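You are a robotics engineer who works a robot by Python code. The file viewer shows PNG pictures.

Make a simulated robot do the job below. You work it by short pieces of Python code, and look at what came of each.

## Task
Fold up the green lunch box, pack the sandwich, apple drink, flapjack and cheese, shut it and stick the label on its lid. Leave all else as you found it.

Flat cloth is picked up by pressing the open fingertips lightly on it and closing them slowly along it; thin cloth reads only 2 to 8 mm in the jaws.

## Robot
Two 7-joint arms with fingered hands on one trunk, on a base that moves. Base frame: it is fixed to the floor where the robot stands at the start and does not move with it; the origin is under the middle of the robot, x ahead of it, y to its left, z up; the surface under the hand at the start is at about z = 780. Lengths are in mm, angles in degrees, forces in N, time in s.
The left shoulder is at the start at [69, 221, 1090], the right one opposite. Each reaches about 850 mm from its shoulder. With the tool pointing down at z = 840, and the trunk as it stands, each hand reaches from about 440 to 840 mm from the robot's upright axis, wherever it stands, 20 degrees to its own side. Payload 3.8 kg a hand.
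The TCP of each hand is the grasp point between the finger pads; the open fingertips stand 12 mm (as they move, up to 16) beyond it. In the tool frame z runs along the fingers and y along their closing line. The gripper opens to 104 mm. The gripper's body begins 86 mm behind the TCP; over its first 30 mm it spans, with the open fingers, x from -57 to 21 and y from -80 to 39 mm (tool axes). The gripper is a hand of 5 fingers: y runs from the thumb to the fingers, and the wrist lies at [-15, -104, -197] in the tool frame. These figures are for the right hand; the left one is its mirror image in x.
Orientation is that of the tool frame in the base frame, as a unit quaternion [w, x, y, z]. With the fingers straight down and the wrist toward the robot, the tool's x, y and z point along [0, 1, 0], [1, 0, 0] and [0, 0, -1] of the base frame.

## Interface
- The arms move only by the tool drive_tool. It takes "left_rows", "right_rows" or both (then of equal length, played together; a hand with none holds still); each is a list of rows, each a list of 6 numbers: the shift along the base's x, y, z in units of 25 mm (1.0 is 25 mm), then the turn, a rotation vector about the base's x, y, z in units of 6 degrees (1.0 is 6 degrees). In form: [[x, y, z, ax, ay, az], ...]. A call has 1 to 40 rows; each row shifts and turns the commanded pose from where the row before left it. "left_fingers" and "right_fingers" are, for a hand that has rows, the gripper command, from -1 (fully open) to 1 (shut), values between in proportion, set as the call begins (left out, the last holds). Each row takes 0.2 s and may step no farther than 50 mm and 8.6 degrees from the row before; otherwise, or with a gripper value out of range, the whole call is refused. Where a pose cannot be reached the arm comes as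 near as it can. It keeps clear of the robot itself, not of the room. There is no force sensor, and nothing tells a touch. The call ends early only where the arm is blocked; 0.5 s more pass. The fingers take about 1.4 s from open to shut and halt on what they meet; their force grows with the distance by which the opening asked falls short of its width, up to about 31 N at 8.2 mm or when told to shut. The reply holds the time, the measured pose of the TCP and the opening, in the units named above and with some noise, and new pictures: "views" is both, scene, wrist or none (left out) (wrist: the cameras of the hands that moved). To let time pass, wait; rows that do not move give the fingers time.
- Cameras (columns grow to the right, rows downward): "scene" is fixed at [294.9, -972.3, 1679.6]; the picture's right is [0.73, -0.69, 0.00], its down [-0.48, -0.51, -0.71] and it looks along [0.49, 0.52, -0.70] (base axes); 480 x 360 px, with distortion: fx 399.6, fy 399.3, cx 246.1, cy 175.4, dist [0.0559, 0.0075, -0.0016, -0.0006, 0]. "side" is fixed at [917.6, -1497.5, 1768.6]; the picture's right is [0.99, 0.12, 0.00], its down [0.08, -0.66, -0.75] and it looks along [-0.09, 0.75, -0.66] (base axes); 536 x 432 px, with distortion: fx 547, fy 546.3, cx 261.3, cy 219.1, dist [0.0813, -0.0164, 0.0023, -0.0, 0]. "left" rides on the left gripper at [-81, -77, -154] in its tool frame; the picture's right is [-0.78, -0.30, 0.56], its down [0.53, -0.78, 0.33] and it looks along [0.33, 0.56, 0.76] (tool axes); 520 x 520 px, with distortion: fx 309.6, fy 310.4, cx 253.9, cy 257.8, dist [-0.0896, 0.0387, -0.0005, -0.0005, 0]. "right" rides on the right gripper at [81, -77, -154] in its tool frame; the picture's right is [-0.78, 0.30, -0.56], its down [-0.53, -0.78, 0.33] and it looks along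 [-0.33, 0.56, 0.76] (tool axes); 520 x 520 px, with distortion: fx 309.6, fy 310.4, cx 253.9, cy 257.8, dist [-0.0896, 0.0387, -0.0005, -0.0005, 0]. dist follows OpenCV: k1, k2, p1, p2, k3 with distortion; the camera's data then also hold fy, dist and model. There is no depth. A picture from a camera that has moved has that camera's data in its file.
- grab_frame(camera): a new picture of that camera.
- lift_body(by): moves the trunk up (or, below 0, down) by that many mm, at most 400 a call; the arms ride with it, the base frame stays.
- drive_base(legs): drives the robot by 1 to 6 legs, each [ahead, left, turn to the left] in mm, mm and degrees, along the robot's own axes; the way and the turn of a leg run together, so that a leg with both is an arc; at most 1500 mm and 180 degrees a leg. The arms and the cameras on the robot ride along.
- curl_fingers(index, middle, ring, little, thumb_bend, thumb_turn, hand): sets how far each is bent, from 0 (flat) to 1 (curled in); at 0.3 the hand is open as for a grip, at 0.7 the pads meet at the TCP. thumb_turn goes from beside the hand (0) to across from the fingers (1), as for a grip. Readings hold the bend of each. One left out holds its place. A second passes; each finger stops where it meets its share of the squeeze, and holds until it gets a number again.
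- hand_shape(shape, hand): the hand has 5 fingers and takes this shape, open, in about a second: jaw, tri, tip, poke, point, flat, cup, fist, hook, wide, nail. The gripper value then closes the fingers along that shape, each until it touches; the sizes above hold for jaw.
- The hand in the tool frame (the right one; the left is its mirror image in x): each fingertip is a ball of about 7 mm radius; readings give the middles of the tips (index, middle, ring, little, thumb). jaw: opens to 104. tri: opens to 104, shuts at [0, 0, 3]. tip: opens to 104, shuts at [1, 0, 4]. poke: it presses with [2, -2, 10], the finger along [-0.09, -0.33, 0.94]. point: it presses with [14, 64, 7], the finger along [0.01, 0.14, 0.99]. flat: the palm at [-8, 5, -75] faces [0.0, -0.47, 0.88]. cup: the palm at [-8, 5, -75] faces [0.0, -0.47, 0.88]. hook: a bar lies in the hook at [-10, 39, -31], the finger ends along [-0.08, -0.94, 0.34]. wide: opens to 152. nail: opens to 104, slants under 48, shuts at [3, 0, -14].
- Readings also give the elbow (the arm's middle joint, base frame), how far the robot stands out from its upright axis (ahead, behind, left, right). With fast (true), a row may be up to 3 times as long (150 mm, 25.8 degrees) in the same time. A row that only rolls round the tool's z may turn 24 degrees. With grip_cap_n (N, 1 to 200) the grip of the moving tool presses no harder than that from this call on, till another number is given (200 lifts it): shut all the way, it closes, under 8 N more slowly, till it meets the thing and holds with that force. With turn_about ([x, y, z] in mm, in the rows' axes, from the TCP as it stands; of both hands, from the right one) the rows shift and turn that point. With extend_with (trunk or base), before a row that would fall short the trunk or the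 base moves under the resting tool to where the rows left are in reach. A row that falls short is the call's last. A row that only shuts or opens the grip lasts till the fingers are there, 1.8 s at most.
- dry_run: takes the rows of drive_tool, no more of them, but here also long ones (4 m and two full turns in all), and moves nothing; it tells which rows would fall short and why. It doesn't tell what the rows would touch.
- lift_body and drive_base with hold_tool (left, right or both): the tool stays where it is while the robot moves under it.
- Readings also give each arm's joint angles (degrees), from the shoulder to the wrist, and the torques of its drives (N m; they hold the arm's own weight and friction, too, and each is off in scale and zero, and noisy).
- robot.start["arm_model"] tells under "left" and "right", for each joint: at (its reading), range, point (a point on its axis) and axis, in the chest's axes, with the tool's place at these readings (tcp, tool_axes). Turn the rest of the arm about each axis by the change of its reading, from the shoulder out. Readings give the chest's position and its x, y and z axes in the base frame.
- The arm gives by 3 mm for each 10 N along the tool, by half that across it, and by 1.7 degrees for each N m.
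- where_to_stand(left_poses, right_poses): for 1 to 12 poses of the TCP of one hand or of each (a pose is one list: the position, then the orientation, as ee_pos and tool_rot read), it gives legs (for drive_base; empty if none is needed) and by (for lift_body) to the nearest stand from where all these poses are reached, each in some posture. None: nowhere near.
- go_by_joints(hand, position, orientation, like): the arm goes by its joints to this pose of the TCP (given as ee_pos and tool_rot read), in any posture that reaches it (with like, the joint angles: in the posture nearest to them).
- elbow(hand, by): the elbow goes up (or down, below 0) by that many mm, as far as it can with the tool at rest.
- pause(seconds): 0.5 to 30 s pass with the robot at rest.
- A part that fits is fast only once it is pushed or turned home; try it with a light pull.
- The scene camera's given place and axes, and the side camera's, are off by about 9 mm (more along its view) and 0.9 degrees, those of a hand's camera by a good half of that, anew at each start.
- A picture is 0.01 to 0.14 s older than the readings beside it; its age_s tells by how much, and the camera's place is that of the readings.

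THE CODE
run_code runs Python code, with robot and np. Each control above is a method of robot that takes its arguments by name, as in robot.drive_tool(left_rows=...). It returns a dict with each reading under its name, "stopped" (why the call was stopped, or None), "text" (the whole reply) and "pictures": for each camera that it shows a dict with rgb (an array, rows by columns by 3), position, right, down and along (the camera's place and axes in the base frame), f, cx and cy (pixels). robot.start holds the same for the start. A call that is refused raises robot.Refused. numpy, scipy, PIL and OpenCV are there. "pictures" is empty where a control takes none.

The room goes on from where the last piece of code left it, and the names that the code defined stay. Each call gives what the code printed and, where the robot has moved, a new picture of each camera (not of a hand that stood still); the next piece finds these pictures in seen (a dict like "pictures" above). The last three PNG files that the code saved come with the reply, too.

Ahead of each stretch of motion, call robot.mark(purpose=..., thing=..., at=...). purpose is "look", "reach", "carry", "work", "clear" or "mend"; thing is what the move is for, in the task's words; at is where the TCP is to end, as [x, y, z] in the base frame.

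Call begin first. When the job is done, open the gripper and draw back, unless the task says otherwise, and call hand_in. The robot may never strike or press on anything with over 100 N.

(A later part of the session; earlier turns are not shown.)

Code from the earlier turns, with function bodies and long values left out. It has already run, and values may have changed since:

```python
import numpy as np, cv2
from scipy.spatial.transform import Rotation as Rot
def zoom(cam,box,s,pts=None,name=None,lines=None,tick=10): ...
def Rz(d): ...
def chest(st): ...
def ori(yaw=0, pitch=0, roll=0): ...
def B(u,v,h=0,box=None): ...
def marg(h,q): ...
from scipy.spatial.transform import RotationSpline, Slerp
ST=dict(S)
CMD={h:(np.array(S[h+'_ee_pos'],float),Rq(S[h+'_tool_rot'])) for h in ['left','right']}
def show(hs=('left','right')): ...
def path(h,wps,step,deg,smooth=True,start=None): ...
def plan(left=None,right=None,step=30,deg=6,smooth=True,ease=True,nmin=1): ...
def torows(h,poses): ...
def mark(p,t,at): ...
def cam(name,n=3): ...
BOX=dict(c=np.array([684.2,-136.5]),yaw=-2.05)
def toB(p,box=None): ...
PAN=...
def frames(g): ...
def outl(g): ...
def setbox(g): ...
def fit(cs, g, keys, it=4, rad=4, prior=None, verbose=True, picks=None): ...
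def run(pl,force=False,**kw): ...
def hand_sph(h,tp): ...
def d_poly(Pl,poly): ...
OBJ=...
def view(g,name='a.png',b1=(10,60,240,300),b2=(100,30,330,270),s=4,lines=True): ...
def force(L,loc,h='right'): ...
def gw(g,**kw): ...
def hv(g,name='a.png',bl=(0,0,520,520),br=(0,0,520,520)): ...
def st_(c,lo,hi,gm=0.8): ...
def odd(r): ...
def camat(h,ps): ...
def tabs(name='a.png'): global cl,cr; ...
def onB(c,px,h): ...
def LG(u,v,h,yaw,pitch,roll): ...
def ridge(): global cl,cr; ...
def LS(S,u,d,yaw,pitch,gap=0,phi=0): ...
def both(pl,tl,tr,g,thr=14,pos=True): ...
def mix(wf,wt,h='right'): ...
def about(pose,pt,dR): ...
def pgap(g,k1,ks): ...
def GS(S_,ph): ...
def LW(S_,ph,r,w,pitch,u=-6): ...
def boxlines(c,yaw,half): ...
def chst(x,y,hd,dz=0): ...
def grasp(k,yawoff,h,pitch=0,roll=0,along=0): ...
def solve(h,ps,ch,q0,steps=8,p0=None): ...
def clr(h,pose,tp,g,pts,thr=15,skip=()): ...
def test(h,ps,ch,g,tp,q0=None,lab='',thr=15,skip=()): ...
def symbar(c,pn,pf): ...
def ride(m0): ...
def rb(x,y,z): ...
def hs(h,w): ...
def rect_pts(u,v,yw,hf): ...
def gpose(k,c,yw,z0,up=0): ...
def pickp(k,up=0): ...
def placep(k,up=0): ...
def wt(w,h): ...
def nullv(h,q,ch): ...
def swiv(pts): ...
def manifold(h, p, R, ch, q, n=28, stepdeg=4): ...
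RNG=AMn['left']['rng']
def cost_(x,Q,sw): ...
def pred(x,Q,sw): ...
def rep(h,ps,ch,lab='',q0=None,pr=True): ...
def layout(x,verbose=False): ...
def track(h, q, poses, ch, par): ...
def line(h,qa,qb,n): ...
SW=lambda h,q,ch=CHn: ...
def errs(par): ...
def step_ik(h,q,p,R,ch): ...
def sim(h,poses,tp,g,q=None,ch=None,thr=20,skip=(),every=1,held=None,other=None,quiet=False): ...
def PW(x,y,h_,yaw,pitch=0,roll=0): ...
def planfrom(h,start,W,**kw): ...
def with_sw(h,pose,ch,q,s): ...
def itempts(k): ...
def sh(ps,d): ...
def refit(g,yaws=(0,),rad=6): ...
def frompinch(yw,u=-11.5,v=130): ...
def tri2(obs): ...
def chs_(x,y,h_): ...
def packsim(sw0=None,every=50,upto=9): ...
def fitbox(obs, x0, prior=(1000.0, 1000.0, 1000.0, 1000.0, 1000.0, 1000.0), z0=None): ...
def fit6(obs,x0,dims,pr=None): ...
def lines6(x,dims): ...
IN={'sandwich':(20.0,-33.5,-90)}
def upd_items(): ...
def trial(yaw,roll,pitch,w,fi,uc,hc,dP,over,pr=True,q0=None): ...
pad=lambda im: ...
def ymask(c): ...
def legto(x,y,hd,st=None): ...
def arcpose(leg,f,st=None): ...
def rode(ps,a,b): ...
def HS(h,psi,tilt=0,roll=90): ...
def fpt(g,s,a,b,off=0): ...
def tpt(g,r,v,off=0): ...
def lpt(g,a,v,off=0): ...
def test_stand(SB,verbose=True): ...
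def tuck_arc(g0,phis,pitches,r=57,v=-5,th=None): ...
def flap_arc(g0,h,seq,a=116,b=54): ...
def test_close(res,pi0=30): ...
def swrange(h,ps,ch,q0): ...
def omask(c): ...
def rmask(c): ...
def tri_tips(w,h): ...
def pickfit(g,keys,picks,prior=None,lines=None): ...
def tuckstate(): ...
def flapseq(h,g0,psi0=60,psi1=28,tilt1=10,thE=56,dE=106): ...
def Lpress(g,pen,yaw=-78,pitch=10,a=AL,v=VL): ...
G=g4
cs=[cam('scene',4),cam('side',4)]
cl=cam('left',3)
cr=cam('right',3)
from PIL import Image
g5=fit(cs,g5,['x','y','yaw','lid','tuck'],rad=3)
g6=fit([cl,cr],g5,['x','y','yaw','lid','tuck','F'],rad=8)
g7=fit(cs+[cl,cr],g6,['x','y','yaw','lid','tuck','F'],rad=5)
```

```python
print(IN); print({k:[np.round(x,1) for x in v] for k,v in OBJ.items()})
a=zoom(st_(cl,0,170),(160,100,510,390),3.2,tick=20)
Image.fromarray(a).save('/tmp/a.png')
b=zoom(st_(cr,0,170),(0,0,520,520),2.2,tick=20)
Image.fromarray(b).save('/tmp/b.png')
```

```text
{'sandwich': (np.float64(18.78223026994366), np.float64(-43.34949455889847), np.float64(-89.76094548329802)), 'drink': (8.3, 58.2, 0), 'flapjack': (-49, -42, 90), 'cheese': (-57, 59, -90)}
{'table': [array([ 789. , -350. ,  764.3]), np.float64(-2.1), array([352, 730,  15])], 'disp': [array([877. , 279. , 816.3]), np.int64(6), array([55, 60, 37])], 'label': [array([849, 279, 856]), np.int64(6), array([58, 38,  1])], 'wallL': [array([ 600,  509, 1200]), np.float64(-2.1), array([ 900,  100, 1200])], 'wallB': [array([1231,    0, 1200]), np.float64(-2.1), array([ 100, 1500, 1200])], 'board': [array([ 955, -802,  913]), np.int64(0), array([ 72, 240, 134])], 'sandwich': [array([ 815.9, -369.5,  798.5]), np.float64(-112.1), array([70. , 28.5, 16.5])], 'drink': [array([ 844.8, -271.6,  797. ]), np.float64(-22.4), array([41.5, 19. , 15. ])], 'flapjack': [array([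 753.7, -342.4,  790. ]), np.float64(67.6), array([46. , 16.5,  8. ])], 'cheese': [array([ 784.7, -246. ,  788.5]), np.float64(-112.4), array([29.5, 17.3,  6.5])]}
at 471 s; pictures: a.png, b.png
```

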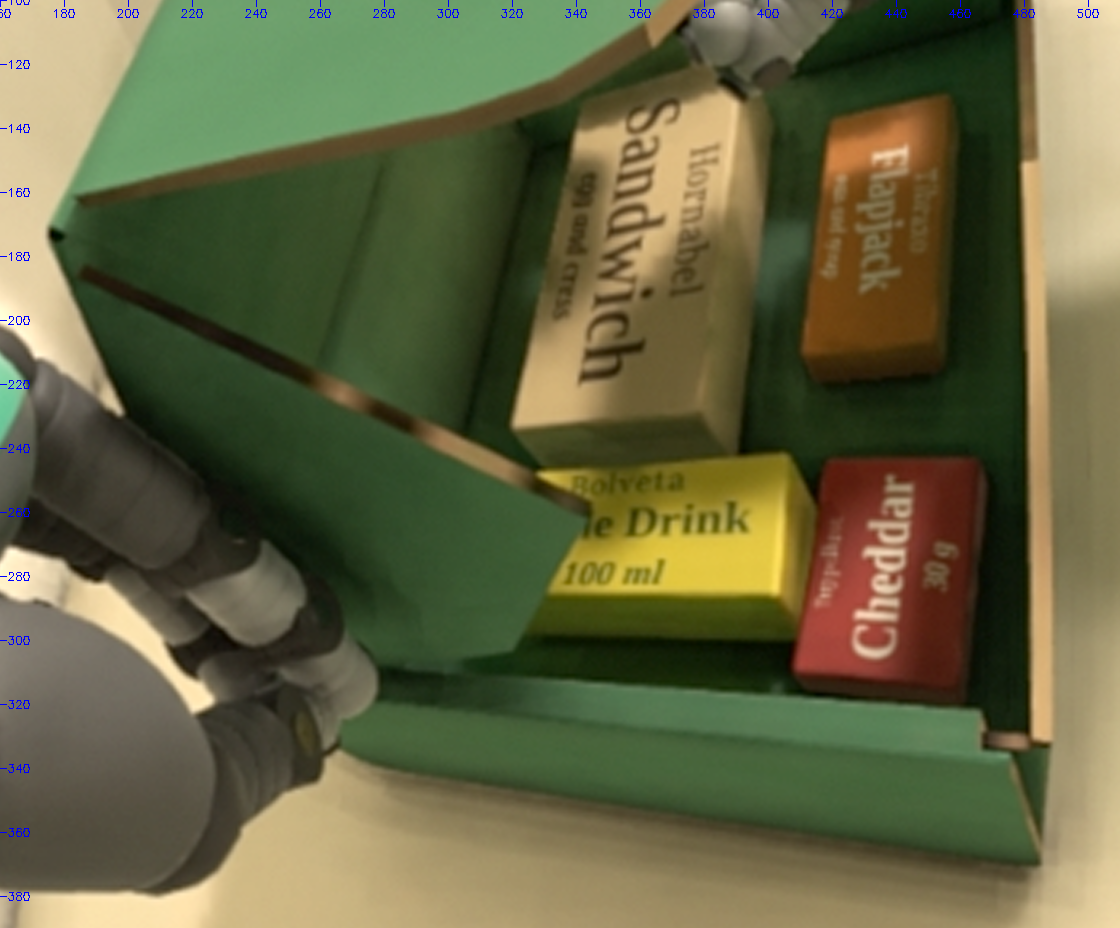

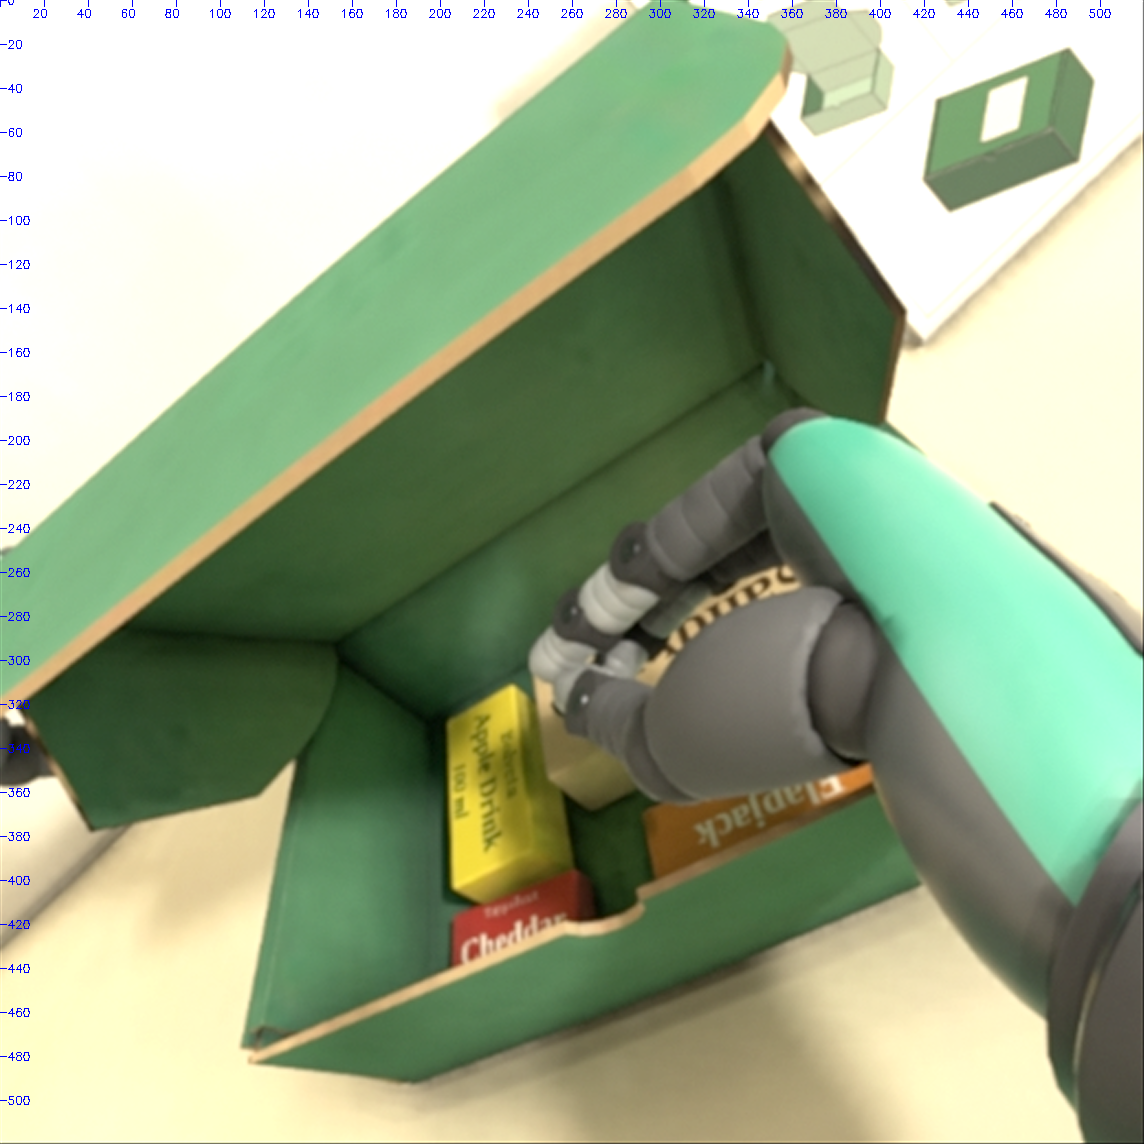

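```python
pkL=[(cl,'lid',(332.5,123),(177.5,173)),(cl,'tuck',(332.5,117),(185,162.8)),(cl,'tuck',(383,117),(302,137.8)),(cl,'tuck',(397,111),(333.4,128.8)),(cl,'tuck',(403,97),(363,112.5)),(cl,'dL',(323,123),(186,185)),(cl,'dL',(302,190),(342.8,259.4)),(cl,'dL',(239,190),(321.6,303.8)),(cl,'F',(-164,131),(485.3,331.9)),(cl,'base',(-88,131),(484,369)),(cl,'F',(-164,11),(482.2,150))]
pkR=[(cr,'F',(-164,131),(113.6,481.4)),(cr,'base',(-88,131),(187.3,491)),(cr,'F',(-164,11),(256.8,420.5)),(cr,'F',(-164,-11),(290,406)),(cr,'dL',(302,190),(41.8,377.3)),(cr,'dL',(239,190),(118.2,361.8)),(cr,'dR',(302,-190),(411.4,141.8)),(cr,'dR',(239,-190),(402.7,191)),(cr,'tuck',(403,-97),(338.6,59)),(cr,'tuck',(397,-111),(357,38.6))]
g0_=gw(G,tuck=61,F=89)
gL=pickfit(g0_,['x','y','z','yaw','lid','tuck','F','dL','K'],pkL,prior={'z':3,'F':2,'K':2})
gR=pickfit(g0_,['x','y','z','yaw','lid','tuck','F','dL','dR','K'],pkR,prior={'z':3,'F':2,'K':2})
gA=pickfit(g0_,['x','y','yaw','lid','tuck','F','dL','dR'],pkL+pkR,prior={'F':2})
setbox(gL); upd_items()
Ls=sum([boxlines(*OBJ[k]) for k in IN],[])
Image.fromarray(zoom(st_(cl,0,170),(160,100,510,390),3.2,tick=20,lines=Ls+outl(gL))).save('/tmp/a.png')
view(gA,'/tmp/b.png',b1=(160,90,300,240),b2=(210,105,350,255),s=6)
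```

```text
{'x': 817.3, 'y': -330.5, 'z': 768.3, 'yaw': -21.9, 'lid': 24.8, 'tuck': 74.1, 'F': 86.9, 'dL': 81.7, 'K': 94.7} res [ -0.4  -0.   -2.4  -1.1  -4.8  12.3   8.6   3.8   3.8 -11.9  -0.9   2.4 -10.6  -1.4   2.5  -2.7  -0.4  -3.5   2.3  -8.7   1.8   6.4]
{'x': 819.0, 'y': -327.5, 'z': 783.4, 'yaw': -21.1, 'lid': 38.2, 'tuck': 59.6, 'F': 85.8, 'dL': 84.4, 'dR': 88.7, 'K': 89.1} res [ -0.7   0.7   2.1   1.    2.6  -1.    3.2  -1.5   1.8   0.3  -2.3  -1.    0.3  -0.1  -1.9  -2.3 -10.3   9.7   8.   -7.9]
{'x': 818.4, 'y': -327.4, 'yaw': -22.0, 'lid': 38.5, 'tuck': 65.2, 'F': 86.5, 'dL': 84.6, 'dR': 88.1} res [ -4.   -0.7  -5.6  -2.4  -4.5   4.2  12.4  -7.8   9.6 -26.9  -6.    2.  -14.1   0.2 -10.4  -4.7  -1.5  -4.    0.6  -7.7   1.3  -2.8   1.7  -1.8   3.1   0.
   3.    0.4   3.3   0.7   3.2  -9.   -1.2  -6.1  -3.6  -4.8  -2.   -4.  -13.5  23.9   2.    7.7]
at 471 s; pictures: a.png, b.png
```

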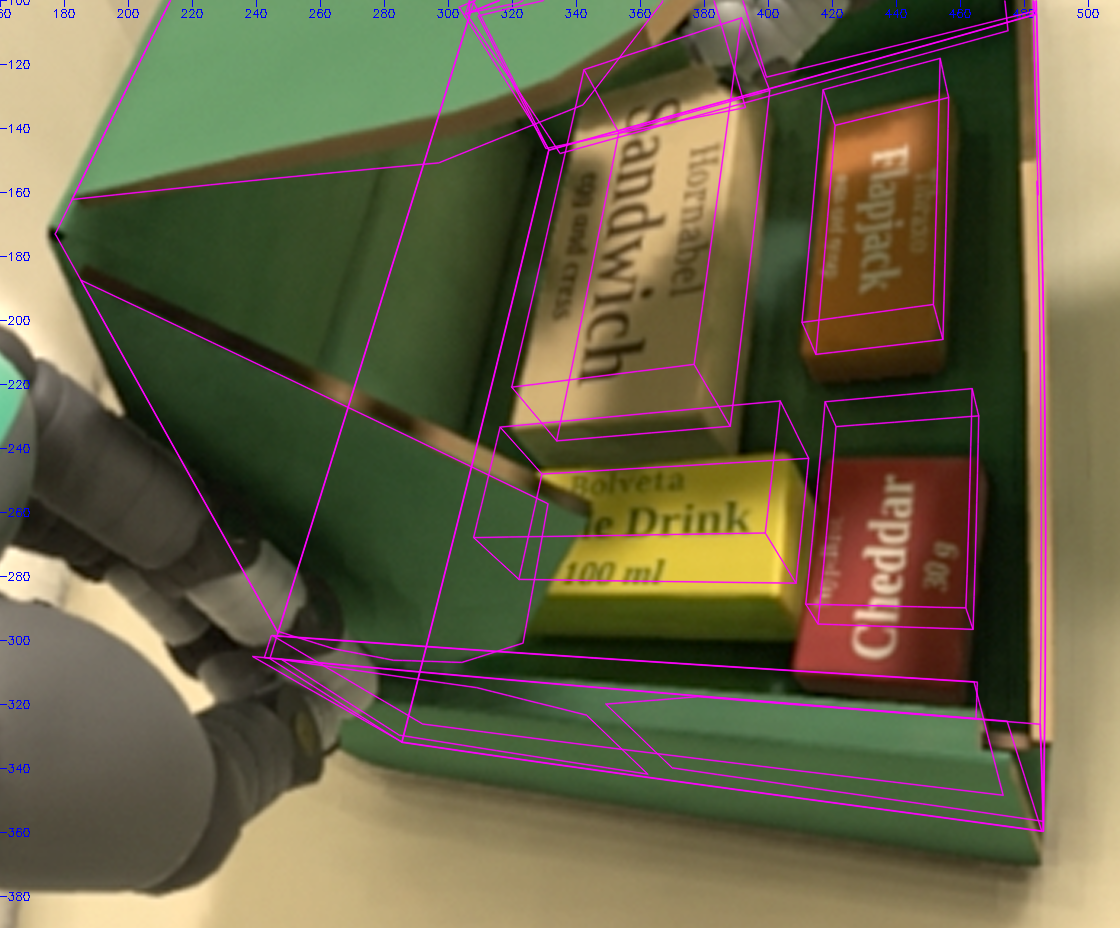

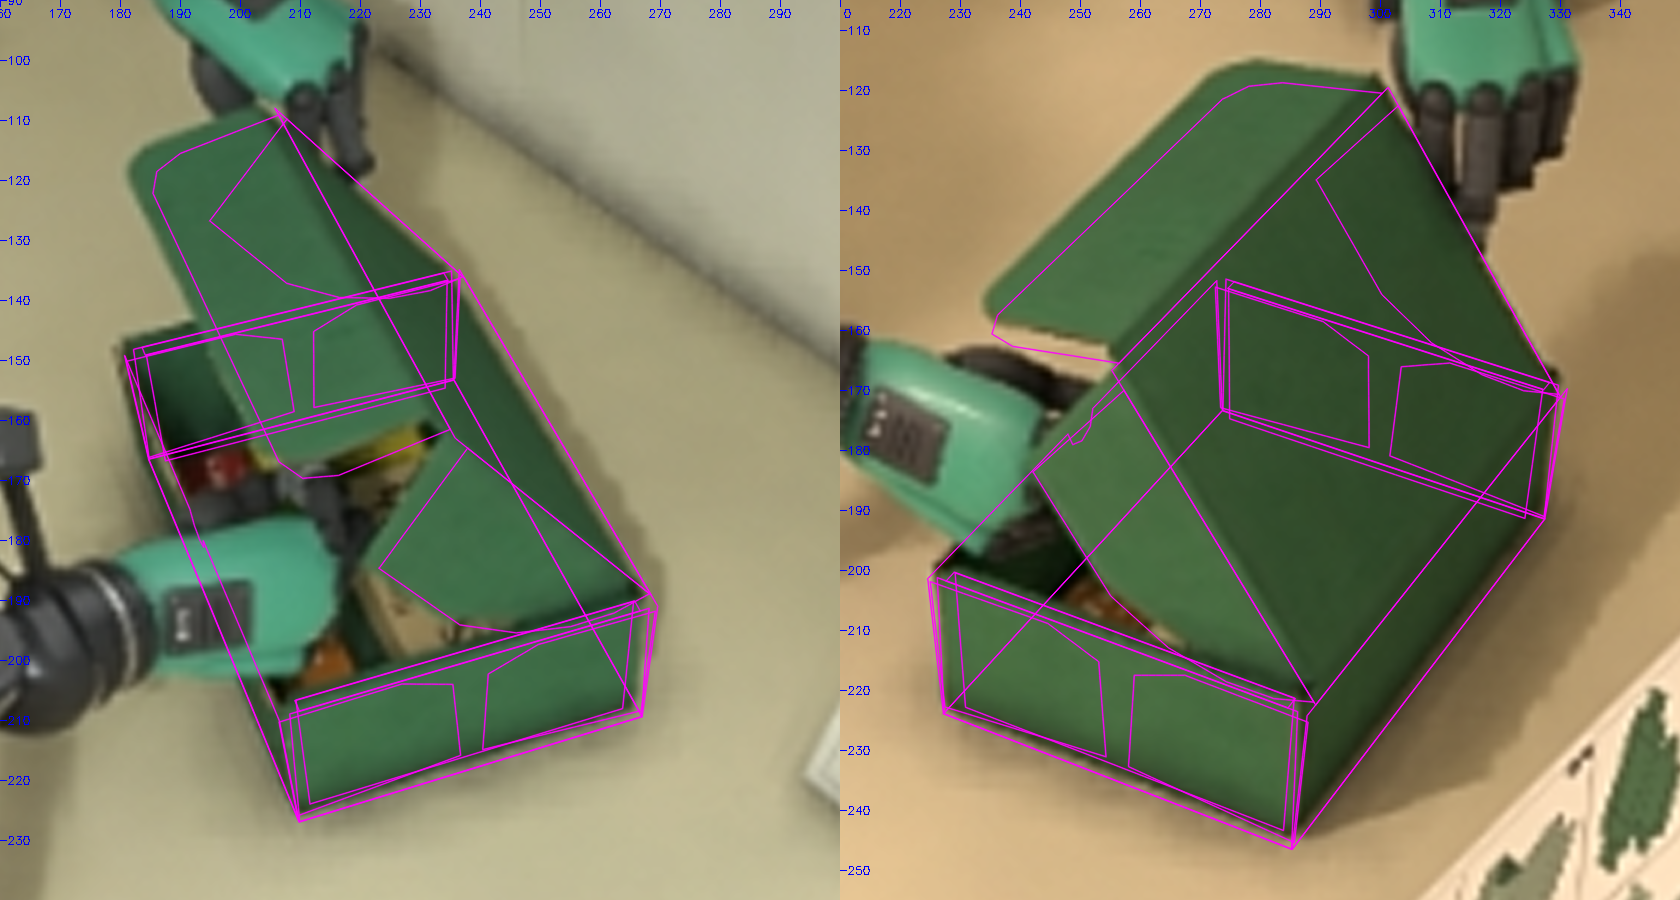

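```python
pkL2=[p for p in pkL if p[1]!='tuck' or p[2][0]<340]; pkR2=[p for p in pkR if p[1]!='tuck']
lnL=[(cl,'tuck',(403,97),(403,-97),(402.7,5.8)),(cl,'tuck',(403,97),(403,-97),(398.6,57.8)),(cl,'lid',(332.5,123),(332.5,-123),(240,45))]
lnR=[(cr,'tuck',(403,97),(403,-97),(109,238.6)),(cr,'tuck',(403,97),(403,-97),(272.7,111.4)),(cr,'lid',(332.5,123),(332.5,-123),(138,134.5)),(cr,'lid',(332.5,123),(332.5,-123),(274.5,18.5))]
gL=pickfit(g0_,['x','y','z','yaw','lid','tuck','F','dL','K'],pkL2,prior={'z':1.5,'F':1,'K':1},lines=lnL)
gR=pickfit(g0_,['x','y','z','yaw','lid','tuck','F','dL','dR','K'],pkR2,prior={'z':1.5,'F':1,'K':1},lines=lnR)
gS=fit(cs,gw(G,tuck=60,lid=39.5),['x','y','yaw','lid'],rad=3)
a=zoom(st_(cl,0,170),(150,0,510,390),2.45,tick=20,lines=outl(gL)); b=zoom(st_(cr,0,170),(0,0,520,520),955.5/520,tick=50,lines=outl(gR))
Image.fromarray(np.hstack([a[:955],b[:955]])).save('/tmp/a.png')
```

```text
{'x': 819.3, 'y': -323.9, 'z': 781.9, 'yaw': -21.5, 'lid': 34.0, 'tuck': 65.9, 'F': 87.3, 'dL': 86.1, 'K': 91.4} res [ 0.8  0.1 -0.7 -2.3 -1.2  3.7 -0.1  1.3 -1.2 -2.2 -0.8  0.9  3.  -3.4  0.1 -0.5 -1.6  1.4 -1.1]
{'x': 817.3, 'y': -326.0, 'z': 783.1, 'yaw': -21.8, 'lid': 35.4, 'tuck': 62.7, 'F': 87.5, 'dL': 88.2, 'dR': 88.9, 'K': 90.6} res [-1.7 -1.   0.8  2.7  0.2 -0.1  0.6 -0.   0.3 -1.3 -1.7 -1.   0.  -0.4 -0.4  0.   1.5 -1.2  0.2 -2.1]
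386 edge pts, med 0.25 {'x': 816.6, 'y': -321.7, 'yaw': -21.4, 'lid': 39.1}
at 471 s; pictures: a.png
```

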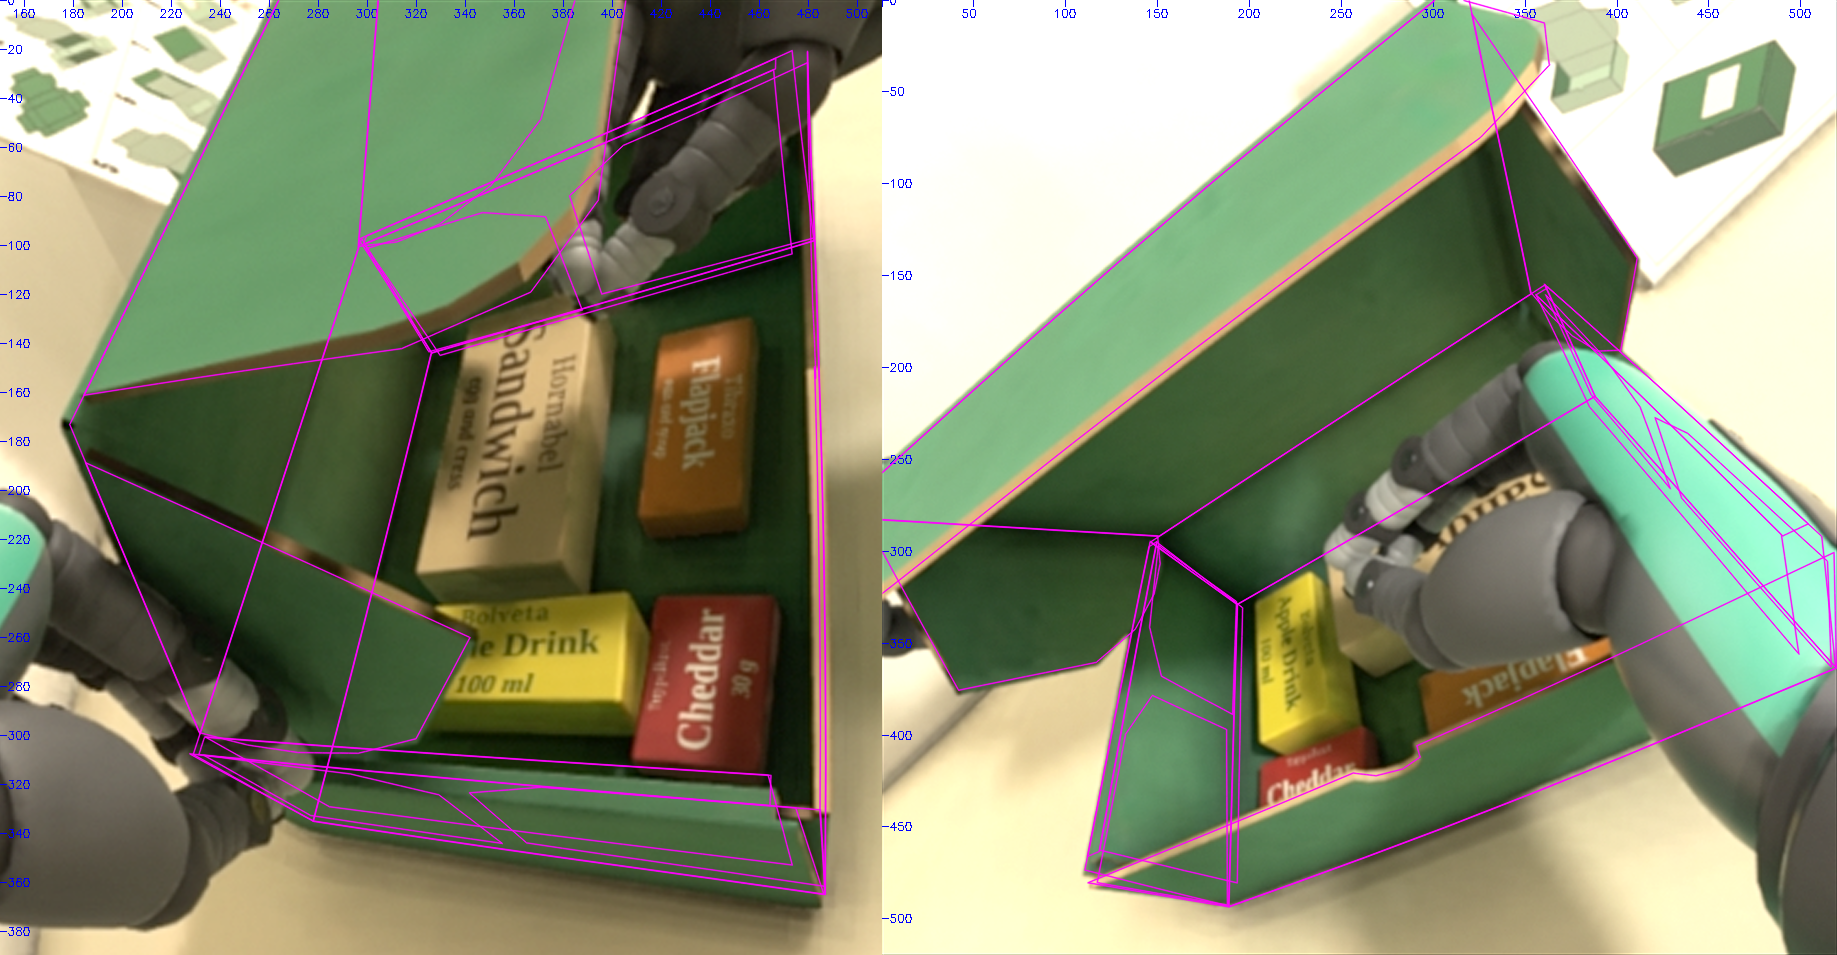

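```python
G=gw(G,x=817.3,y=-323,yaw=-21.6,K=90,lid=35.7,tuck=63.5,F=87.5,dL=88,dR=89); setbox(G); upd_items()
du=Rz(BOX['yaw'])@[1,0,0]; dv=Rz(BOX['yaw'])@[0,1,0]
tR0=tri_tips(0,'right'); tL50=tri_tips(50,'left'); tL0=tri_tips(0,'left')
print(np.round(ST['right_fingertips'],1).tolist(), np.round(ST['left_fingertips'],1).tolist())
def Rpress(g,pen,yaw=80,pitch=8,a=40,v=-20):
    R_=ori(BOX['yaw']+yaw,pitch,0); return (lpt(g,a,v,-(8.3-pen))-R_@tR0[0],R_)
def Lth(g,r,pen,w=50,pitch=25,v=0):
    R_=ori(BOX['yaw'],pitch,0); return (tpt(g,r,v,-(8.3-pen))-R_@tri_tips(w,'left')[4],R_)
print('now',np.round(toB(CMD['right'][0])),np.round(toB(CMD['left'][0])))
print('targets',np.round(toB(Rpress(G,-18)[0])),np.round(toB(Lth(G,52,-22)[0])))
Rr0=CMD['right'][1]; Rr1=Rpress(G,0)[1]; slr=Slerp([0,1],Rot.from_matrix([Rr0,Rr1])); mR=lambda f:slr(f).as_matrix()
print('rot',np.degrees(Rot.from_matrix(Rr1@Rr0.T).magnitude()))
WR=[(B(-52,-24,122),Rr0),(B(-125,-50,138),mR(0.05)),(B(-135,-120,175),mR(0.35)),(B(-70,-175,215),mR(0.7)),(B(35,-140,225),mR(1)),(B(85,-55,175),Rr1),Rpress(G,-18)]
Rl0=CMD['left'][1]; Rl1=Lth(G,52,0)[1]; sll=Slerp([0,1],Rot.from_matrix([Rl0,Rl1])); mL=lambda f:sll(f).as_matrix()
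WL=[(B(16,180,140),Rl0),(B(0,190,200),mL(0.2)),(B(-25,150,265),mL(0.6)),(B(-37,60,280),Rl1),Lth(G,52,-22)]
pl=plan(left=WL,right=WR,step=30,deg=7)
print(len(pl['left']))
qR=sim('right',pl['right'],tR0,G,thr=25,every=2,other=('left',pl['left'],tL50))
qL=sim('left',pl['left'],tL50,G,thr=25,every=3)
print(np.round(qR),np.round(qL))
```

```text
[[7.6, 0.8, 3.0], [-9.2, 2.8, 2.9], [-25.3, -5.4, -66.1], [-36.9, -5.4, -70.6], [-0.9, -3.6, 0.4]] [[-8.7, 2.0, 3.6], [9.4, 3.6, 1.7], [24.6, -4.8, -65.2], [37.2, -6.2, -71.3], [1.2, -1.9, 1.7]]
now [-44. -18. 108.] [ 20. 153. 127.]
targets [ 93. -29. 131.] [-37.  -0. 253.]
rot 119.88749125361143
26
0 [762, -326, 900] m18(j4) d339 sw45 elb [309, -590, 922] F/lit0:14 dR/palm:19 SR/palm:17 IR/palm:13
1 [733, -325, 909] m12(j4) d312 sw46 elb [292, -605, 933] F/lit3:17 SR/palm:22 IR/lit2:21
2 [699, -324, 913] m6(j4) d283 sw48 elb [271, -621, 947] 
4 [669, -330, 926] SHORT4 m1(j4) d259 sw62 elb [264, -660, 998] 
5 [660, -342, 933] SHORT10 m1(j4) d259 sw78 elb [274, -686, 1052] 
6 [653, -357, 941] SHORT12 m1(j4) d259 sw96 elb [286, -702, 1119] 
7 [649, -373, 948] SHORT10 m1(j4) d259 sw103 elb [272, -704, 1154] 
8 [648, -386, 955] SHORT5 m1(j4) d259 sw106 elb [259, -702, 1178] 
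10 [654, -416, 970] m1(j7) d278 sw105 elb [235, -698, 1189] 
12 [669, -445, 985] m10(j7) d321 sw98 elb [236, -701, 1165] 
14 [689, -460, 995] m17(j7) d362 sw94 elb [268, -704, 1156] 
16 [725, -464, 1000] m22(j7) d410 sw88 elb [324, -700, 1145] lid/mid6:21
17 [749, -465, 1002] m25(j7) d439 sw86 elb [358, -692, 1141] lid/idx7:14 tuck/idx7:18 dR/mid7:19
18 [774, -466, 1004] m30(j7) d469 sw84 elb [393, -680, 1139] lid/idx8:14 tuck/idx7:17 dR/idx8:15
20 [819, -459, 1000] m37(j7) d515 sw81 elb [445, -651, 1139] 
22 [864, -419, 969] m39(j7) d546 sw81 elb [488, -613, 1128] 
24 [889, -390, 925] m42(j7) d566 sw81 elb [512, -582, 1111] 
25 [893, -385, 910] m43(j7) d571 sw82 elb [516, -575, 1105] lid/idx8:18
0 [894, -181, 908] m41(j2) d585 sw59 elb [574, 87, 1065] lid/idx6:-8 dL/idx7:-8
1 [898, -167, 914] m42(j2) d587 sw58 elb [574, 92, 1069] lid/idx6:3 dL/idx6:3
2 [898, -160, 922] m43(j2) d583 sw59 elb [573, 99, 1070] lid/idx6:11 dL/idx6:11
3 [897, -155, 934] m46(j2) d573 sw59 elb [569, 113, 1070] lid/idx6:17 dL/idx6:17
4 [894, -150, 949] m49(j2) d562 sw60 elb [565, 126, 1071] lid/idx7:24 dL/idx7:24
6 [888, -146, 978] m53(j6) d540 sw61 elb [558, 148, 1075] 
9 [874, -153, 1012] m58(j6) d501 sw64 elb [547, 173, 1082] 
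12 [855, -168, 1039] m48(j4) d461 sw67 elb [541, 185, 1088] 
15 [836, -192, 1051] m39(j4) d428 sw68 elb [544, 180, 1087] 
18 [816, -230, 1058] m34(j4) d408 sw67 elb [558, 151, 1082] 
21 [799, -267, 1057] m34(j4) d406 sw67 elb [571, 114, 1079] 
24 [785, -303, 1037] m36(j4) d414 sw67 elb [576, 85, 1070] 
25 [783, -310, 1033] m36(j6) d416 sw67 elb [576, 81, 1068] tuck/th8:21
[ 86.  37. -79.  58. -67.  56. 128.] [ 79.  18. -69. 107.  21. -78.  61.]
at 471 s; pictures: none, as the robot has not moved
```

```python
WR=[(B(-58,-24,124),Rr0),(B(-100,-70,140),Rr0),(B(-108,-140,146),mR(0.08)),(B(-60,-195,158),mR(0.35)),(B(20,-195,172),mR(0.7)),(B(85,-130,175),mR(0.95)),(B(98,-65,152),Rr1),Rpress(G,-18)]
WL=[(B(17,178,135),Rl0),(B(0,192,195),mL(0.2)),(B(-25,150,262),mL(0.6)),(B(-37,60,278),Rl1),Lth(G,52,-22)]
pl=plan(left=WL,right=WR,step=30,deg=7)
print(len(pl['left']))
qR=sim('right',pl['right'],tR0,G,thr=25,every=2,other=('left',pl['left'],tL50))
qL=sim('left',pl['left'],tL50,G,thr=25,every=3)
print(np.round(qR),np.round(qL))
print(robot.dry_run(left_rows=torows('left',pl['left']),right_rows=torows('right',pl['right']))['text'][:600])
```

```text
25
0 [760, -324, 899] m18(j4) d339 sw44 elb [308, -589, 921] F/lit0:12 dR/palm:22 SR/palm:17 IR/palm:13
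1 [735, -329, 911] m12(j4) d311 sw45 elb [291, -602, 930] F/lit3:18 dR/mid2:25 SR/palm:22 IR/lit2:21
2 [707, -344, 918] m7(j4) d284 sw50 elb [269, -624, 950] dR/mid3:25
4 [671, -394, 924] m1(j4) d256 sw78 elb [245, -684, 1052] 
6 [668, -436, 928] m4(j4) d272 sw90 elb [209, -689, 1092] 
8 [679, -468, 934] m5(j1) d307 sw93 elb [203, -690, 1104] 
10 [694, -487, 939] m4(j1) d345 sw94 elb [222, -696, 1115] 
12 [715, -500, 944] m10(j1) d385 sw95 elb [256, -702, 1125] 
14 [742, -509, 949] m13(j1) d427 sw100 elb [303, -703, 1150] 
16 [773, -511, 952] m11(j1) d468 sw106 elb [356, -692, 1177] 
18 [814, -496, 954] m7(j1) d510 sw111 elb [417, -665, 1197] 
19 [835, -485, 954] m5(j1) d530 sw114 elb [447, -645, 1203] board/palm:22
20 [853, -471, 954] m3(j1) d546 sw116 elb [471, -624, 1205] board/palm:20
22 [884, -422, 933] m1(j1) d567 sw126 elb [514, -574, 1209] 
23 [891, -397, 918] SHORT8 m1(j1) d555 sw125 elb [514, -574, 1209] lid/idx8:25
24 [893, -385, 910] SHORT13 m1(j1) d548 sw125 elb [514, -574, 1209] lid/idx8:18
0 [895, -180, 907] m41(j2) d586 sw59 elb [574, 86, 1065] lid/idx6:-7 dL/idx6:-8
1 [898, -167, 912] m42(j2) d587 sw58 elb [574, 91, 1068] lid/idx6:4 dL/idx6:4
2 [898, -159, 920] m44(j2) d581 sw59 elb [571, 102, 1068] lid/idx6:11 dL/idx6:11
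3 [897, -153, 933] m47(j2) d570 sw59 elb [567, 117, 1068] lid/idx6:18 dL/idx6:18
6 [887, -145, 977] m54(j6) d536 sw62 elb [555, 152, 1074] 
9 [871, -154, 1014] m57(j4) d494 sw65 elb [545, 177, 1081] 
12 [852, -172, 1040] m46(j4) d454 sw67 elb [540, 186, 1087] 
15 [832, -200, 1051] m37(j4) d421 sw68 elb [546, 175, 1084] 
18 [811, -240, 1057] m33(j4) d405 sw67 elb [562, 140, 1079] 
21 [795, -278, 1051] m34(j4) d408 sw67 elb [573, 105, 1075] 
24 [783, -310, 1033] m36(j6) d416 sw67 elb [576, 80, 1068] tuck/th8:21
[-64. 144.  46.  68. -15.  36. 109.] [ 79.  18. -69. 107.  21. -78.  61.]
right hand would fall short: row 24, 25 (row 24: joint 1, 2 at its end (1 is at the shoulder); short by 7.0 mm and 0.0 degrees; another posture of the arm reaches the last pose; with extend_with the robot looks for a place from which the rows are in reach)
left fingertips at the last pose, as now bent (base frame): [[780.0, -318.0, 1030.0], [789.0, -302.0, 1032.0], [761.0, -274.0, 1089.0], [762.0, -262.0, 1094.0], [780.0, -308.0, 1030.0]]
right fingertips at the last pose, as now bent (base frame): [[890.0, -381.0, 904.0], [905.0, -388.0, 905.0], [909.0, -412.0, 972.0], [918.0, -420.0, 977.0],
at 471 s; pictures: scene, side
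```

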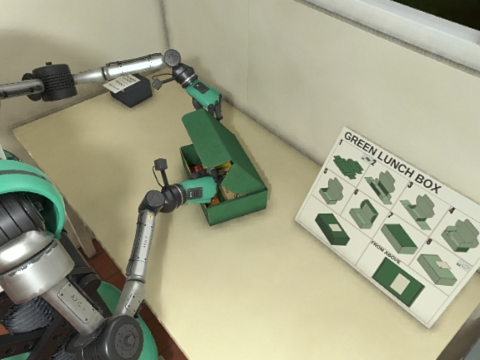

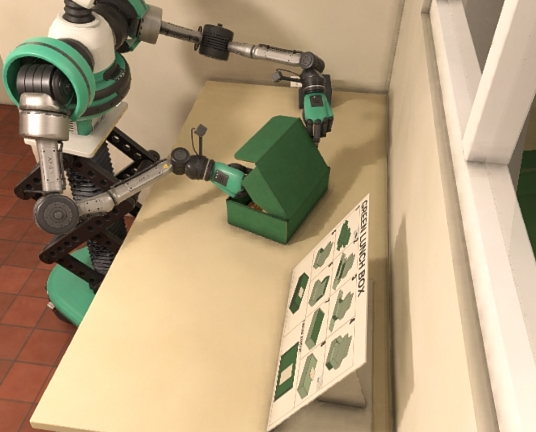

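```python
H_=lambda psi,t,r:HS('right',psi,t,r)
print(np.degrees(Rot.from_matrix(H_(60.4,19,90)@Rr0.T).magnitude()),np.degrees(Rot.from_matrix(H_(80,82,0)@Rr1.T).magnitude()))
WR=[(B(-56,-24,124),H_(64,20,90)),(B(-90,-62,137),H_(77,25,85)),(B(-102,-130,146),H_(86,33,72)),(B(-58,-182,156),H_(86,45,50)),(B(15,-178,170),H_(83,62,24)),(B(76,-115,175),H_(80,78,5)),(B(96,-60,153),Rr1),Rpress(G,-18)]
pl=plan(left=WL,right=WR,step=30,deg=7)
print(len(pl['left']))
qR=sim('right',pl['right'],tR0,G,thr=25,every=2,other=('left',pl['left'],tL50))
print(np.round(qR))
d=robot.dry_run(left_rows=torows('left',pl['left']),right_rows=torows('right',pl['right'])); print(d['text'])
```

```text
0.06978856366564373 7.46482294626885e-15
22
0 [761, -324, 900] m18(j4) d338 sw47 elb [310, -598, 929] F/lit0:15 dR/palm:19 SR/palm:17 IR/palm:13
1 [741, -329, 909] m14(j4) d318 sw55 elb [302, -628, 957] F/lit1:24 tuck/palm:22 dR/palm:18 SR/palm:23 IR/lit1:21
2 [722, -339, 914] m11(j4) d304 sw66 elb [292, -658, 995] tuck/palm:17 dR/mid2:11 IR/lit3:25
3 [705, -352, 918] m9(j4) d297 sw77 elb [283, -680, 1036] tuck/idx1:18 dR/mid3:8
4 [690, -371, 921] m9(j4) d294 sw88 elb [275, -696, 1082] tuck/idx2:22 dR/mid4:9
5 [678, -392, 923] m2(j7) d298 sw98 elb [266, -702, 1122] dR/mid5:15
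6 [675, -412, 926] m9(j7) d309 sw94 elb [240, -698, 1109] dR/mid6:21
8 [685, -452, 931] m16(j7) d342 sw89 elb [226, -692, 1089] 
10 [703, -476, 937] m26(j4) d375 sw87 elb [244, -694, 1086] 
12 [733, -489, 944] m35(j4) d413 sw92 elb [291, -701, 1117] 
14 [772, -494, 950] m31(j7) d454 sw75 elb [338, -684, 1065] 
15 [796, -486, 952] m30(j7) d478 sw67 elb [377, -668, 1051] lid/idx7:18 dR/idx7:18
16 [822, -473, 954] m32(j7) d503 sw62 elb [418, -647, 1048] lid/idx8:18 dR/idx8:18
18 [866, -440, 948] m38(j7) d547 sw57 elb [481, -600, 1058] 
20 [891, -396, 920] m41(j7) d570 sw56 elb [512, -560, 1057] 
21 [893, -385, 910] m41(j7) d570 sw56 elb [514, -554, 1053] lid/idx8:18
[ 71.  31. -48.  58. -91.  68. 131.]
every row is in reach
left fingertips at the last pose, as now bent (base frame): [[780.0, -318.0, 1029.0], [789.0, -302.0, 1031.0], [760.0, -274.0, 1088.0], [762.0, -261.0, 1093.0], [780.0, -308.0, 1030.0]]
right fingertips at the last pose, as now bent (base frame): [[889.0, -381.0, 905.0], [905.0, -388.0, 905.0], [909.0, -412.0, 972.0], [918.0, -420.0, 977.0], [894.0, -390.0, 906.0]]
at 471 s; pictures: scene, side
```

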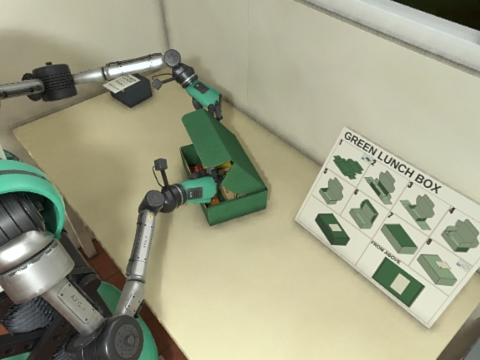

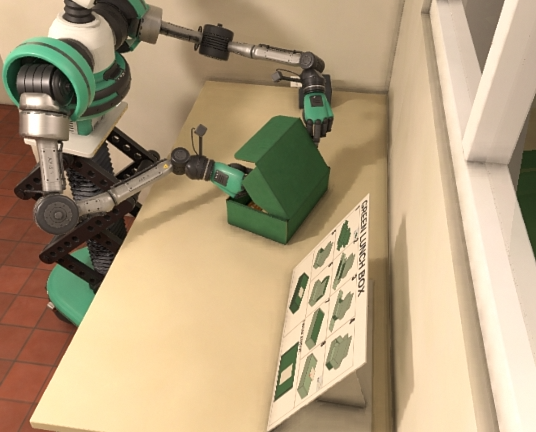

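```python
WR=[(B(-58,-22,124),H_(64,20,90)),(B(-98,-58,135),H_(77,25,85)),(B(-112,-130,144),H_(86,33,72)),(B(-62,-188,156),H_(86,45,50)),(B(15,-185,172),H_(83,62,24)),(B(80,-118,177),H_(80,78,5)),(B(98,-60,153),Rr1),Rpress(G,-18)]
pl=plan(right=WR,step=30,deg=7)
qR=sim('right',pl['right'],tR0,G,thr=18,every=4,other=('left',CMD['left'],tL0))
print('FL',np.round(force(ST,[0,0,0],'left')[0],1),'FR',np.round(force(ST,[0,0,0],'right')[0],1))
mark('mend','lunch box lid',WR[-1][0])
r=run(pl)
show()
for n in ('scene','side','left','right'): cam(n,1)
cs=[cam('scene',3),cam('side',3)]; cl=cam('left',3); cr=cam('right',3)
view(G,'/tmp/a.png',b1=(150,70,310,240),b2=(200,85,360,255),s=5.5); hv(G,'/tmp/b.png')
print('FL',np.round(force(ST,[0,0,0],'left')[0],1),'FR',np.round(force(ST,[0,0,0],'right')[0],1),np.round(ST['right_joint angles']))
```

```text
0 [760, -322, 900] m18(j4) d339 sw47 elb [310, -596, 927] F/lit0:14 IR/palm:14
3 [699, -345, 916] m8(j4) d292 sw75 elb [282, -678, 1032] dR/mid2:17
4 [682, -365, 919] m7(j4) d287 sw88 elb [273, -695, 1081] 
5 [669, -388, 921] SHORT12 m3(j7) d293 sw99 elb [283, -703, 1125] 
6 [666, -409, 924] SHORT29 m3(j7) d311 sw101 elb [286, -703, 1131] 
7 [670, -432, 927] SHORT2 m9(j1) d318 sw93 elb [221, -695, 1105] 
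8 [677, -454, 931] m10(j1) d339 sw93 elb [225, -696, 1107] 
12 [730, -496, 946] m16(j1) d414 sw99 elb [293, -703, 1145] 
16 [825, -477, 956] m10(j1) d508 sw115 elb [431, -654, 1211] 
20 [892, -396, 919] SHORT9 m2(j1) d554 sw126 elb [515, -573, 1211] 
21 [893, -385, 910] SHORT13 m2(j1) d548 sw126 elb [515, -573, 1211] lid/idx8:18
FL [ 0.2 -0.2  0.3] FR [-0.3 -0.2  0.2]
NOT RUN: right hand would fall short: row 21, 22 (row 21: joint 1, 2 at its end (1 is at the shoulder); short by 6.0 mm and 0.0 degrees; another posture of the arm reaches the last pose; with extend_with the robot looks for a place from which the rows are in reach)
Traceback (most recent call last):
  File "code329", line 6, in <module>
    r=run(pl)
  File "code29", line 9, in run
    print('NOT RUN:',d['text'].split('\n')[0]); raise RuntimeError('out of reach')
                                                ^^^^^^^^^^^^^^^^^^^^^^^^^^^^^^^^^^
RuntimeError: out of reach
at 471 s; pictures: scene, side
```

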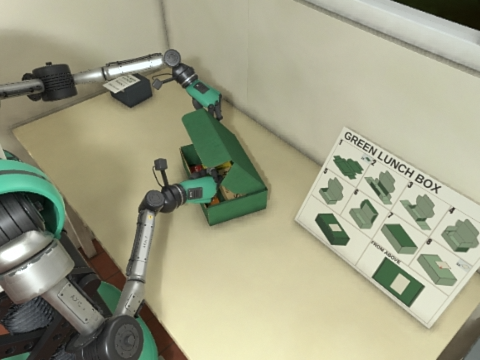

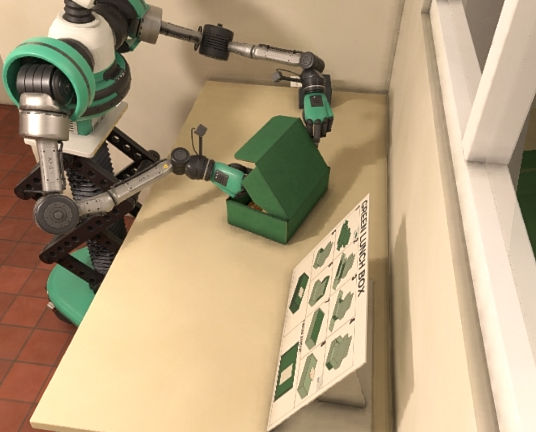

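```python
import time
PR_,rR_,nR_=hand_sph('right',tR0); FmG=frames(G)
def mind(pose,P_=PR_,rr=rR_,keys=('F','lid','tuck','dR','SR','IR','K')):
    W=pose[0]+P_@pose[1].T
    return min((d_poly((W-FmG[k][1])@FmG[k][0],PAN[k][3])-rr-1.3).min() for k in keys)
def evalR(poses):
    q=np.array(ST['right_joint angles'],float); ch=chest(ST); out=[]
    for p,R in poses:
        q,ep,pts=step_ik('right',q,p,R,ch); out.append((ep,marg('right',q)[0],-swiv(pts),np.linalg.norm(pts[5]-pts[1]),mind((p,R)),q[1]))
    return np.array(out)
t0=time.time(); o=evalR(pl['right']); print(time.time()-t0); print(np.round(o).astype(int).T)
```

```text
0.14693999290466309
[[  0   0   0   0   0   0   0   0   0   0   0   0   0   0   0   0   0   0   0   0   9  13]
 [ 19  14  11   9   8   8  11  12  13  17  20  24  27  27  23  19  15  12   7   1   1   1]
 [ 47  54  64  75  88  91  92  92  92  91  92  94  99 105 111 116 121 125 128 129 129 129]
 [339 317 301 292 287 290 302 319 339 358 374 393 414 435 457 482 508 532 551 566 554 548]
 [ 14  21  19  17  19  25  28  32  41  46  48  47  45  39  32  24  24  36  40  36  26  18]
 [ 42  50  60  69  79  78  76  75  74  75  78  83  90  99 107 116 125 134 140 146 146 146]]
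at 471 s; pictures: none, as the robot has not moved
```

```python
x0_=np.array([[-58,-24,124,64,20,88],[-95,-58,135,77,25,80],[-105,-130,146,86,33,62],[-60,-185,158,86,45,40],[15,-182,172,83,62,18],[80,-118,177,80,78,3]],float)
def mkW(x): return [(B(*w[:3]),H_(*w[3:])) for w in x]+[(B(98,-60,153),Rr1),Rpress(G,-18)]
def costR(x,ret=False):
    W=mkW(x); n,f=path('right',W,30,7); N=int(np.ceil(n))+1; ps=list(zip(*f(np.arange(1,N+1)/N))); o=evalR(ps)
    cl_=o[:,4].copy(); cl_[0]+=6
    c=n*1.0+2*np.maximum(o[:,2].max()-65,0)*0.5+np.maximum(17-cl_,0).sum()*1.5+np.maximum(12-o[:,1],0).sum()*0.3+o[:,0].sum()+0.1*max(o[-1,2]-55,0)
    d2=np.diff(np.array([p for p,R in ps]),2,axis=0); c+=np.sum(d2**2)/400
    return (c,o,n) if ret else c
rng_=np.random.default_rng(0); m_=x0_.copy(); s_=np.tile([7,12,7,9,9,10.],(6,1)); s_[0]*=0.5; t0=time.time(); best=(costR(m_),m_.copy())
for it in range(14):
    X_=m_+s_*rng_.standard_normal((24,6,6)); c_=np.array([costR(x) for x in X_]); i_=np.argsort(c_)[:6]
    if c_[i_[0]]<best[0]: best=(c_[i_[0]],X_[i_[0]].copy())
    s_=0.75*s_+0.25*np.sqrt(((X_[i_]-m_)**2).mean(0)); m_=X_[i_].mean(0)
    if time.time()-t0>50: break
print(it,best[0],costR(m_)); c,o,n=costR(m_,True); print(np.round(m_).astype(int)); print(np.round(o).astype(int).T,n)
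```

```text
8 29.92689388824948 33.23679064961288
[[ -63  -23  124   55   21   81]
 [-101  -49  142   72   14   74]
 [-116 -142  151   87    1   58]
 [ -64 -198  161   95   35   32]
 [  13 -185  175   75   52   16]
 [  85 -131  177   78   66   -4]]
[[  0   0   0   0   0   0   0   0   0   0   0   0   0   0   0   0   0   0   0   0   0   0   0   0   0   0   0]
 [ 19  16  14  14   2   5  21  26  31  32  33  35  36  38  40  41  40  38  36  40  44  43  39  38  38  39  42]
 [ 42  45  51  58  61  23  24  24  26  30  33  35  37  38  40  41  43  44  46  45  44  43  41  42  43  44  44]
 [339 327 319 316 320 331 349 373 393 401 409 418 426 434 442 441 439 441 444 471 498 523 544 554 562 569 571]
 [ 15  21  24  22  22  26  29  37  41  45  48  50  53  55  57  58  53  46  38  31  28  32  40  44  40  31  18]
 [ 39  43  49  53  55  16  12  10  12  16  20  24  28  31  35  38  41  44  46  47  46  43  40  37  33  29  27]] 25.354796721660904
at 471 s; pictures: none, as the robot has not moved
```

```python
x1_=np.array([[-60,-23,124,62,19,88],[-98,-55,141,74,16,80],[-113,-135,150,85,14,66],[-63,-193,160,88,32,42],[14,-186,174,82,54,18],[83,-125,177,79,73,3]],float)
for xx in (x1_,m_):
    WR=mkW(xx); pl=plan(right=WR,step=30,deg=7)
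    q=np.array(ST['right_joint angles'],float); 
    for i,(p,R) in enumerate(pl['right']):
        q,ep,pts=step_ik('right',q,p,R,chest(ST))
        if i%2==0: print(i,np.round(q).astype(int).tolist(),'sw%.0f'%-swiv(pts),'cl%.0f'%mind((p,R)))
    print(robot.dry_run(right_rows=torows('right',pl['right']))['text'][:200])
print(RNG.T)
```

```text
0 [11, 41, -37, 125, -29, -50, 143] sw45 cl12
2 [2, 54, -31, 131, -35, -36, 151] sw58 cl21
4 [-22, 50, -5, 131, -53, -8, 160] sw60 cl21
6 [-24, 31, 15, 123, -59, 28, 154] sw47 cl34
8 [-19, 35, 20, 117, -57, 40, 147] sw49 cl45
10 [-12, 40, 21, 110, -58, 48, 140] sw50 cl56
12 [-3, 48, 16, 105, -61, 52, 136] sw53 cl53
14 [13, 54, 4, 98, -65, 55, 133] sw55 cl42
16 [38, 53, -16, 86, -75, 63, 132] sw54 cl27
18 [59, 43, -30, 72, -87, 72, 131] sw50 cl40
20 [69, 33, -39, 60, -94, 74, 130] sw49 cl36
22 [69, 29, -41, 58, -97, 71, 131] sw49 cl18
every row is in reach
right fingertips at the last pose, as now bent (base frame): [[889.0, -381.0, 904.0], [905.0, -388.0, 905.0], [908.0, -412.0, 972.0], [918.0, -420.0, 976.0], [894.0, -390.0, 905.
0 [12, 39, -38, 124, -32, -53, 143] sw43 cl9
2 [7, 46, -37, 129, -40, -47, 146] sw48 cl23
4 [-4, 55, -28, 130, -56, -29, 165] sw61 cl21
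6 [-17, -7, 17, 124, -85, 44, 160] sw2 cl27
8 [-11, -1, 25, 113, -67, 60, 149] sw10 cl41
10 [-6, 8, 28, 109, -67, 67, 146] sw17 cl47
12 [-1, 17, 28, 105, -68, 73, 141] sw22 cl53
14 [5, 24, 26, 101, -71, 78, 136] sw25 cl57
16 [10, 29, 23, 102, -79, 74, 136] sw27 cl52
18 [19, 34, 15, 99, -89, 69, 136] sw30 cl36
20 [38, 36, 1, 83, -90, 76, 127] sw31 cl28
22 [54, 33, -12, 68, -96, 82, 121] sw31 cl42
24 [64, 26, -23, 60, -107, 81, 128] sw34 cl36
26 [64, 22, -26, 58, -110, 78, 129] sw34 cl18
every row is in reach
right fingertips at the last pose, as now bent (base frame): [[890.0, -381.0, 905.0], [905.0, -388.0, 905.0], [909.0, -412.0, 972.0], [918.0, -420.0, 977.0], [894.0, -390.0, 906.
[[ -66.  -23. -147.    2. -164. -115. -172.]
 [ 170.  147.  147.  144.  164.  115.  172.]]
at 471 s; pictures: scene, side
```

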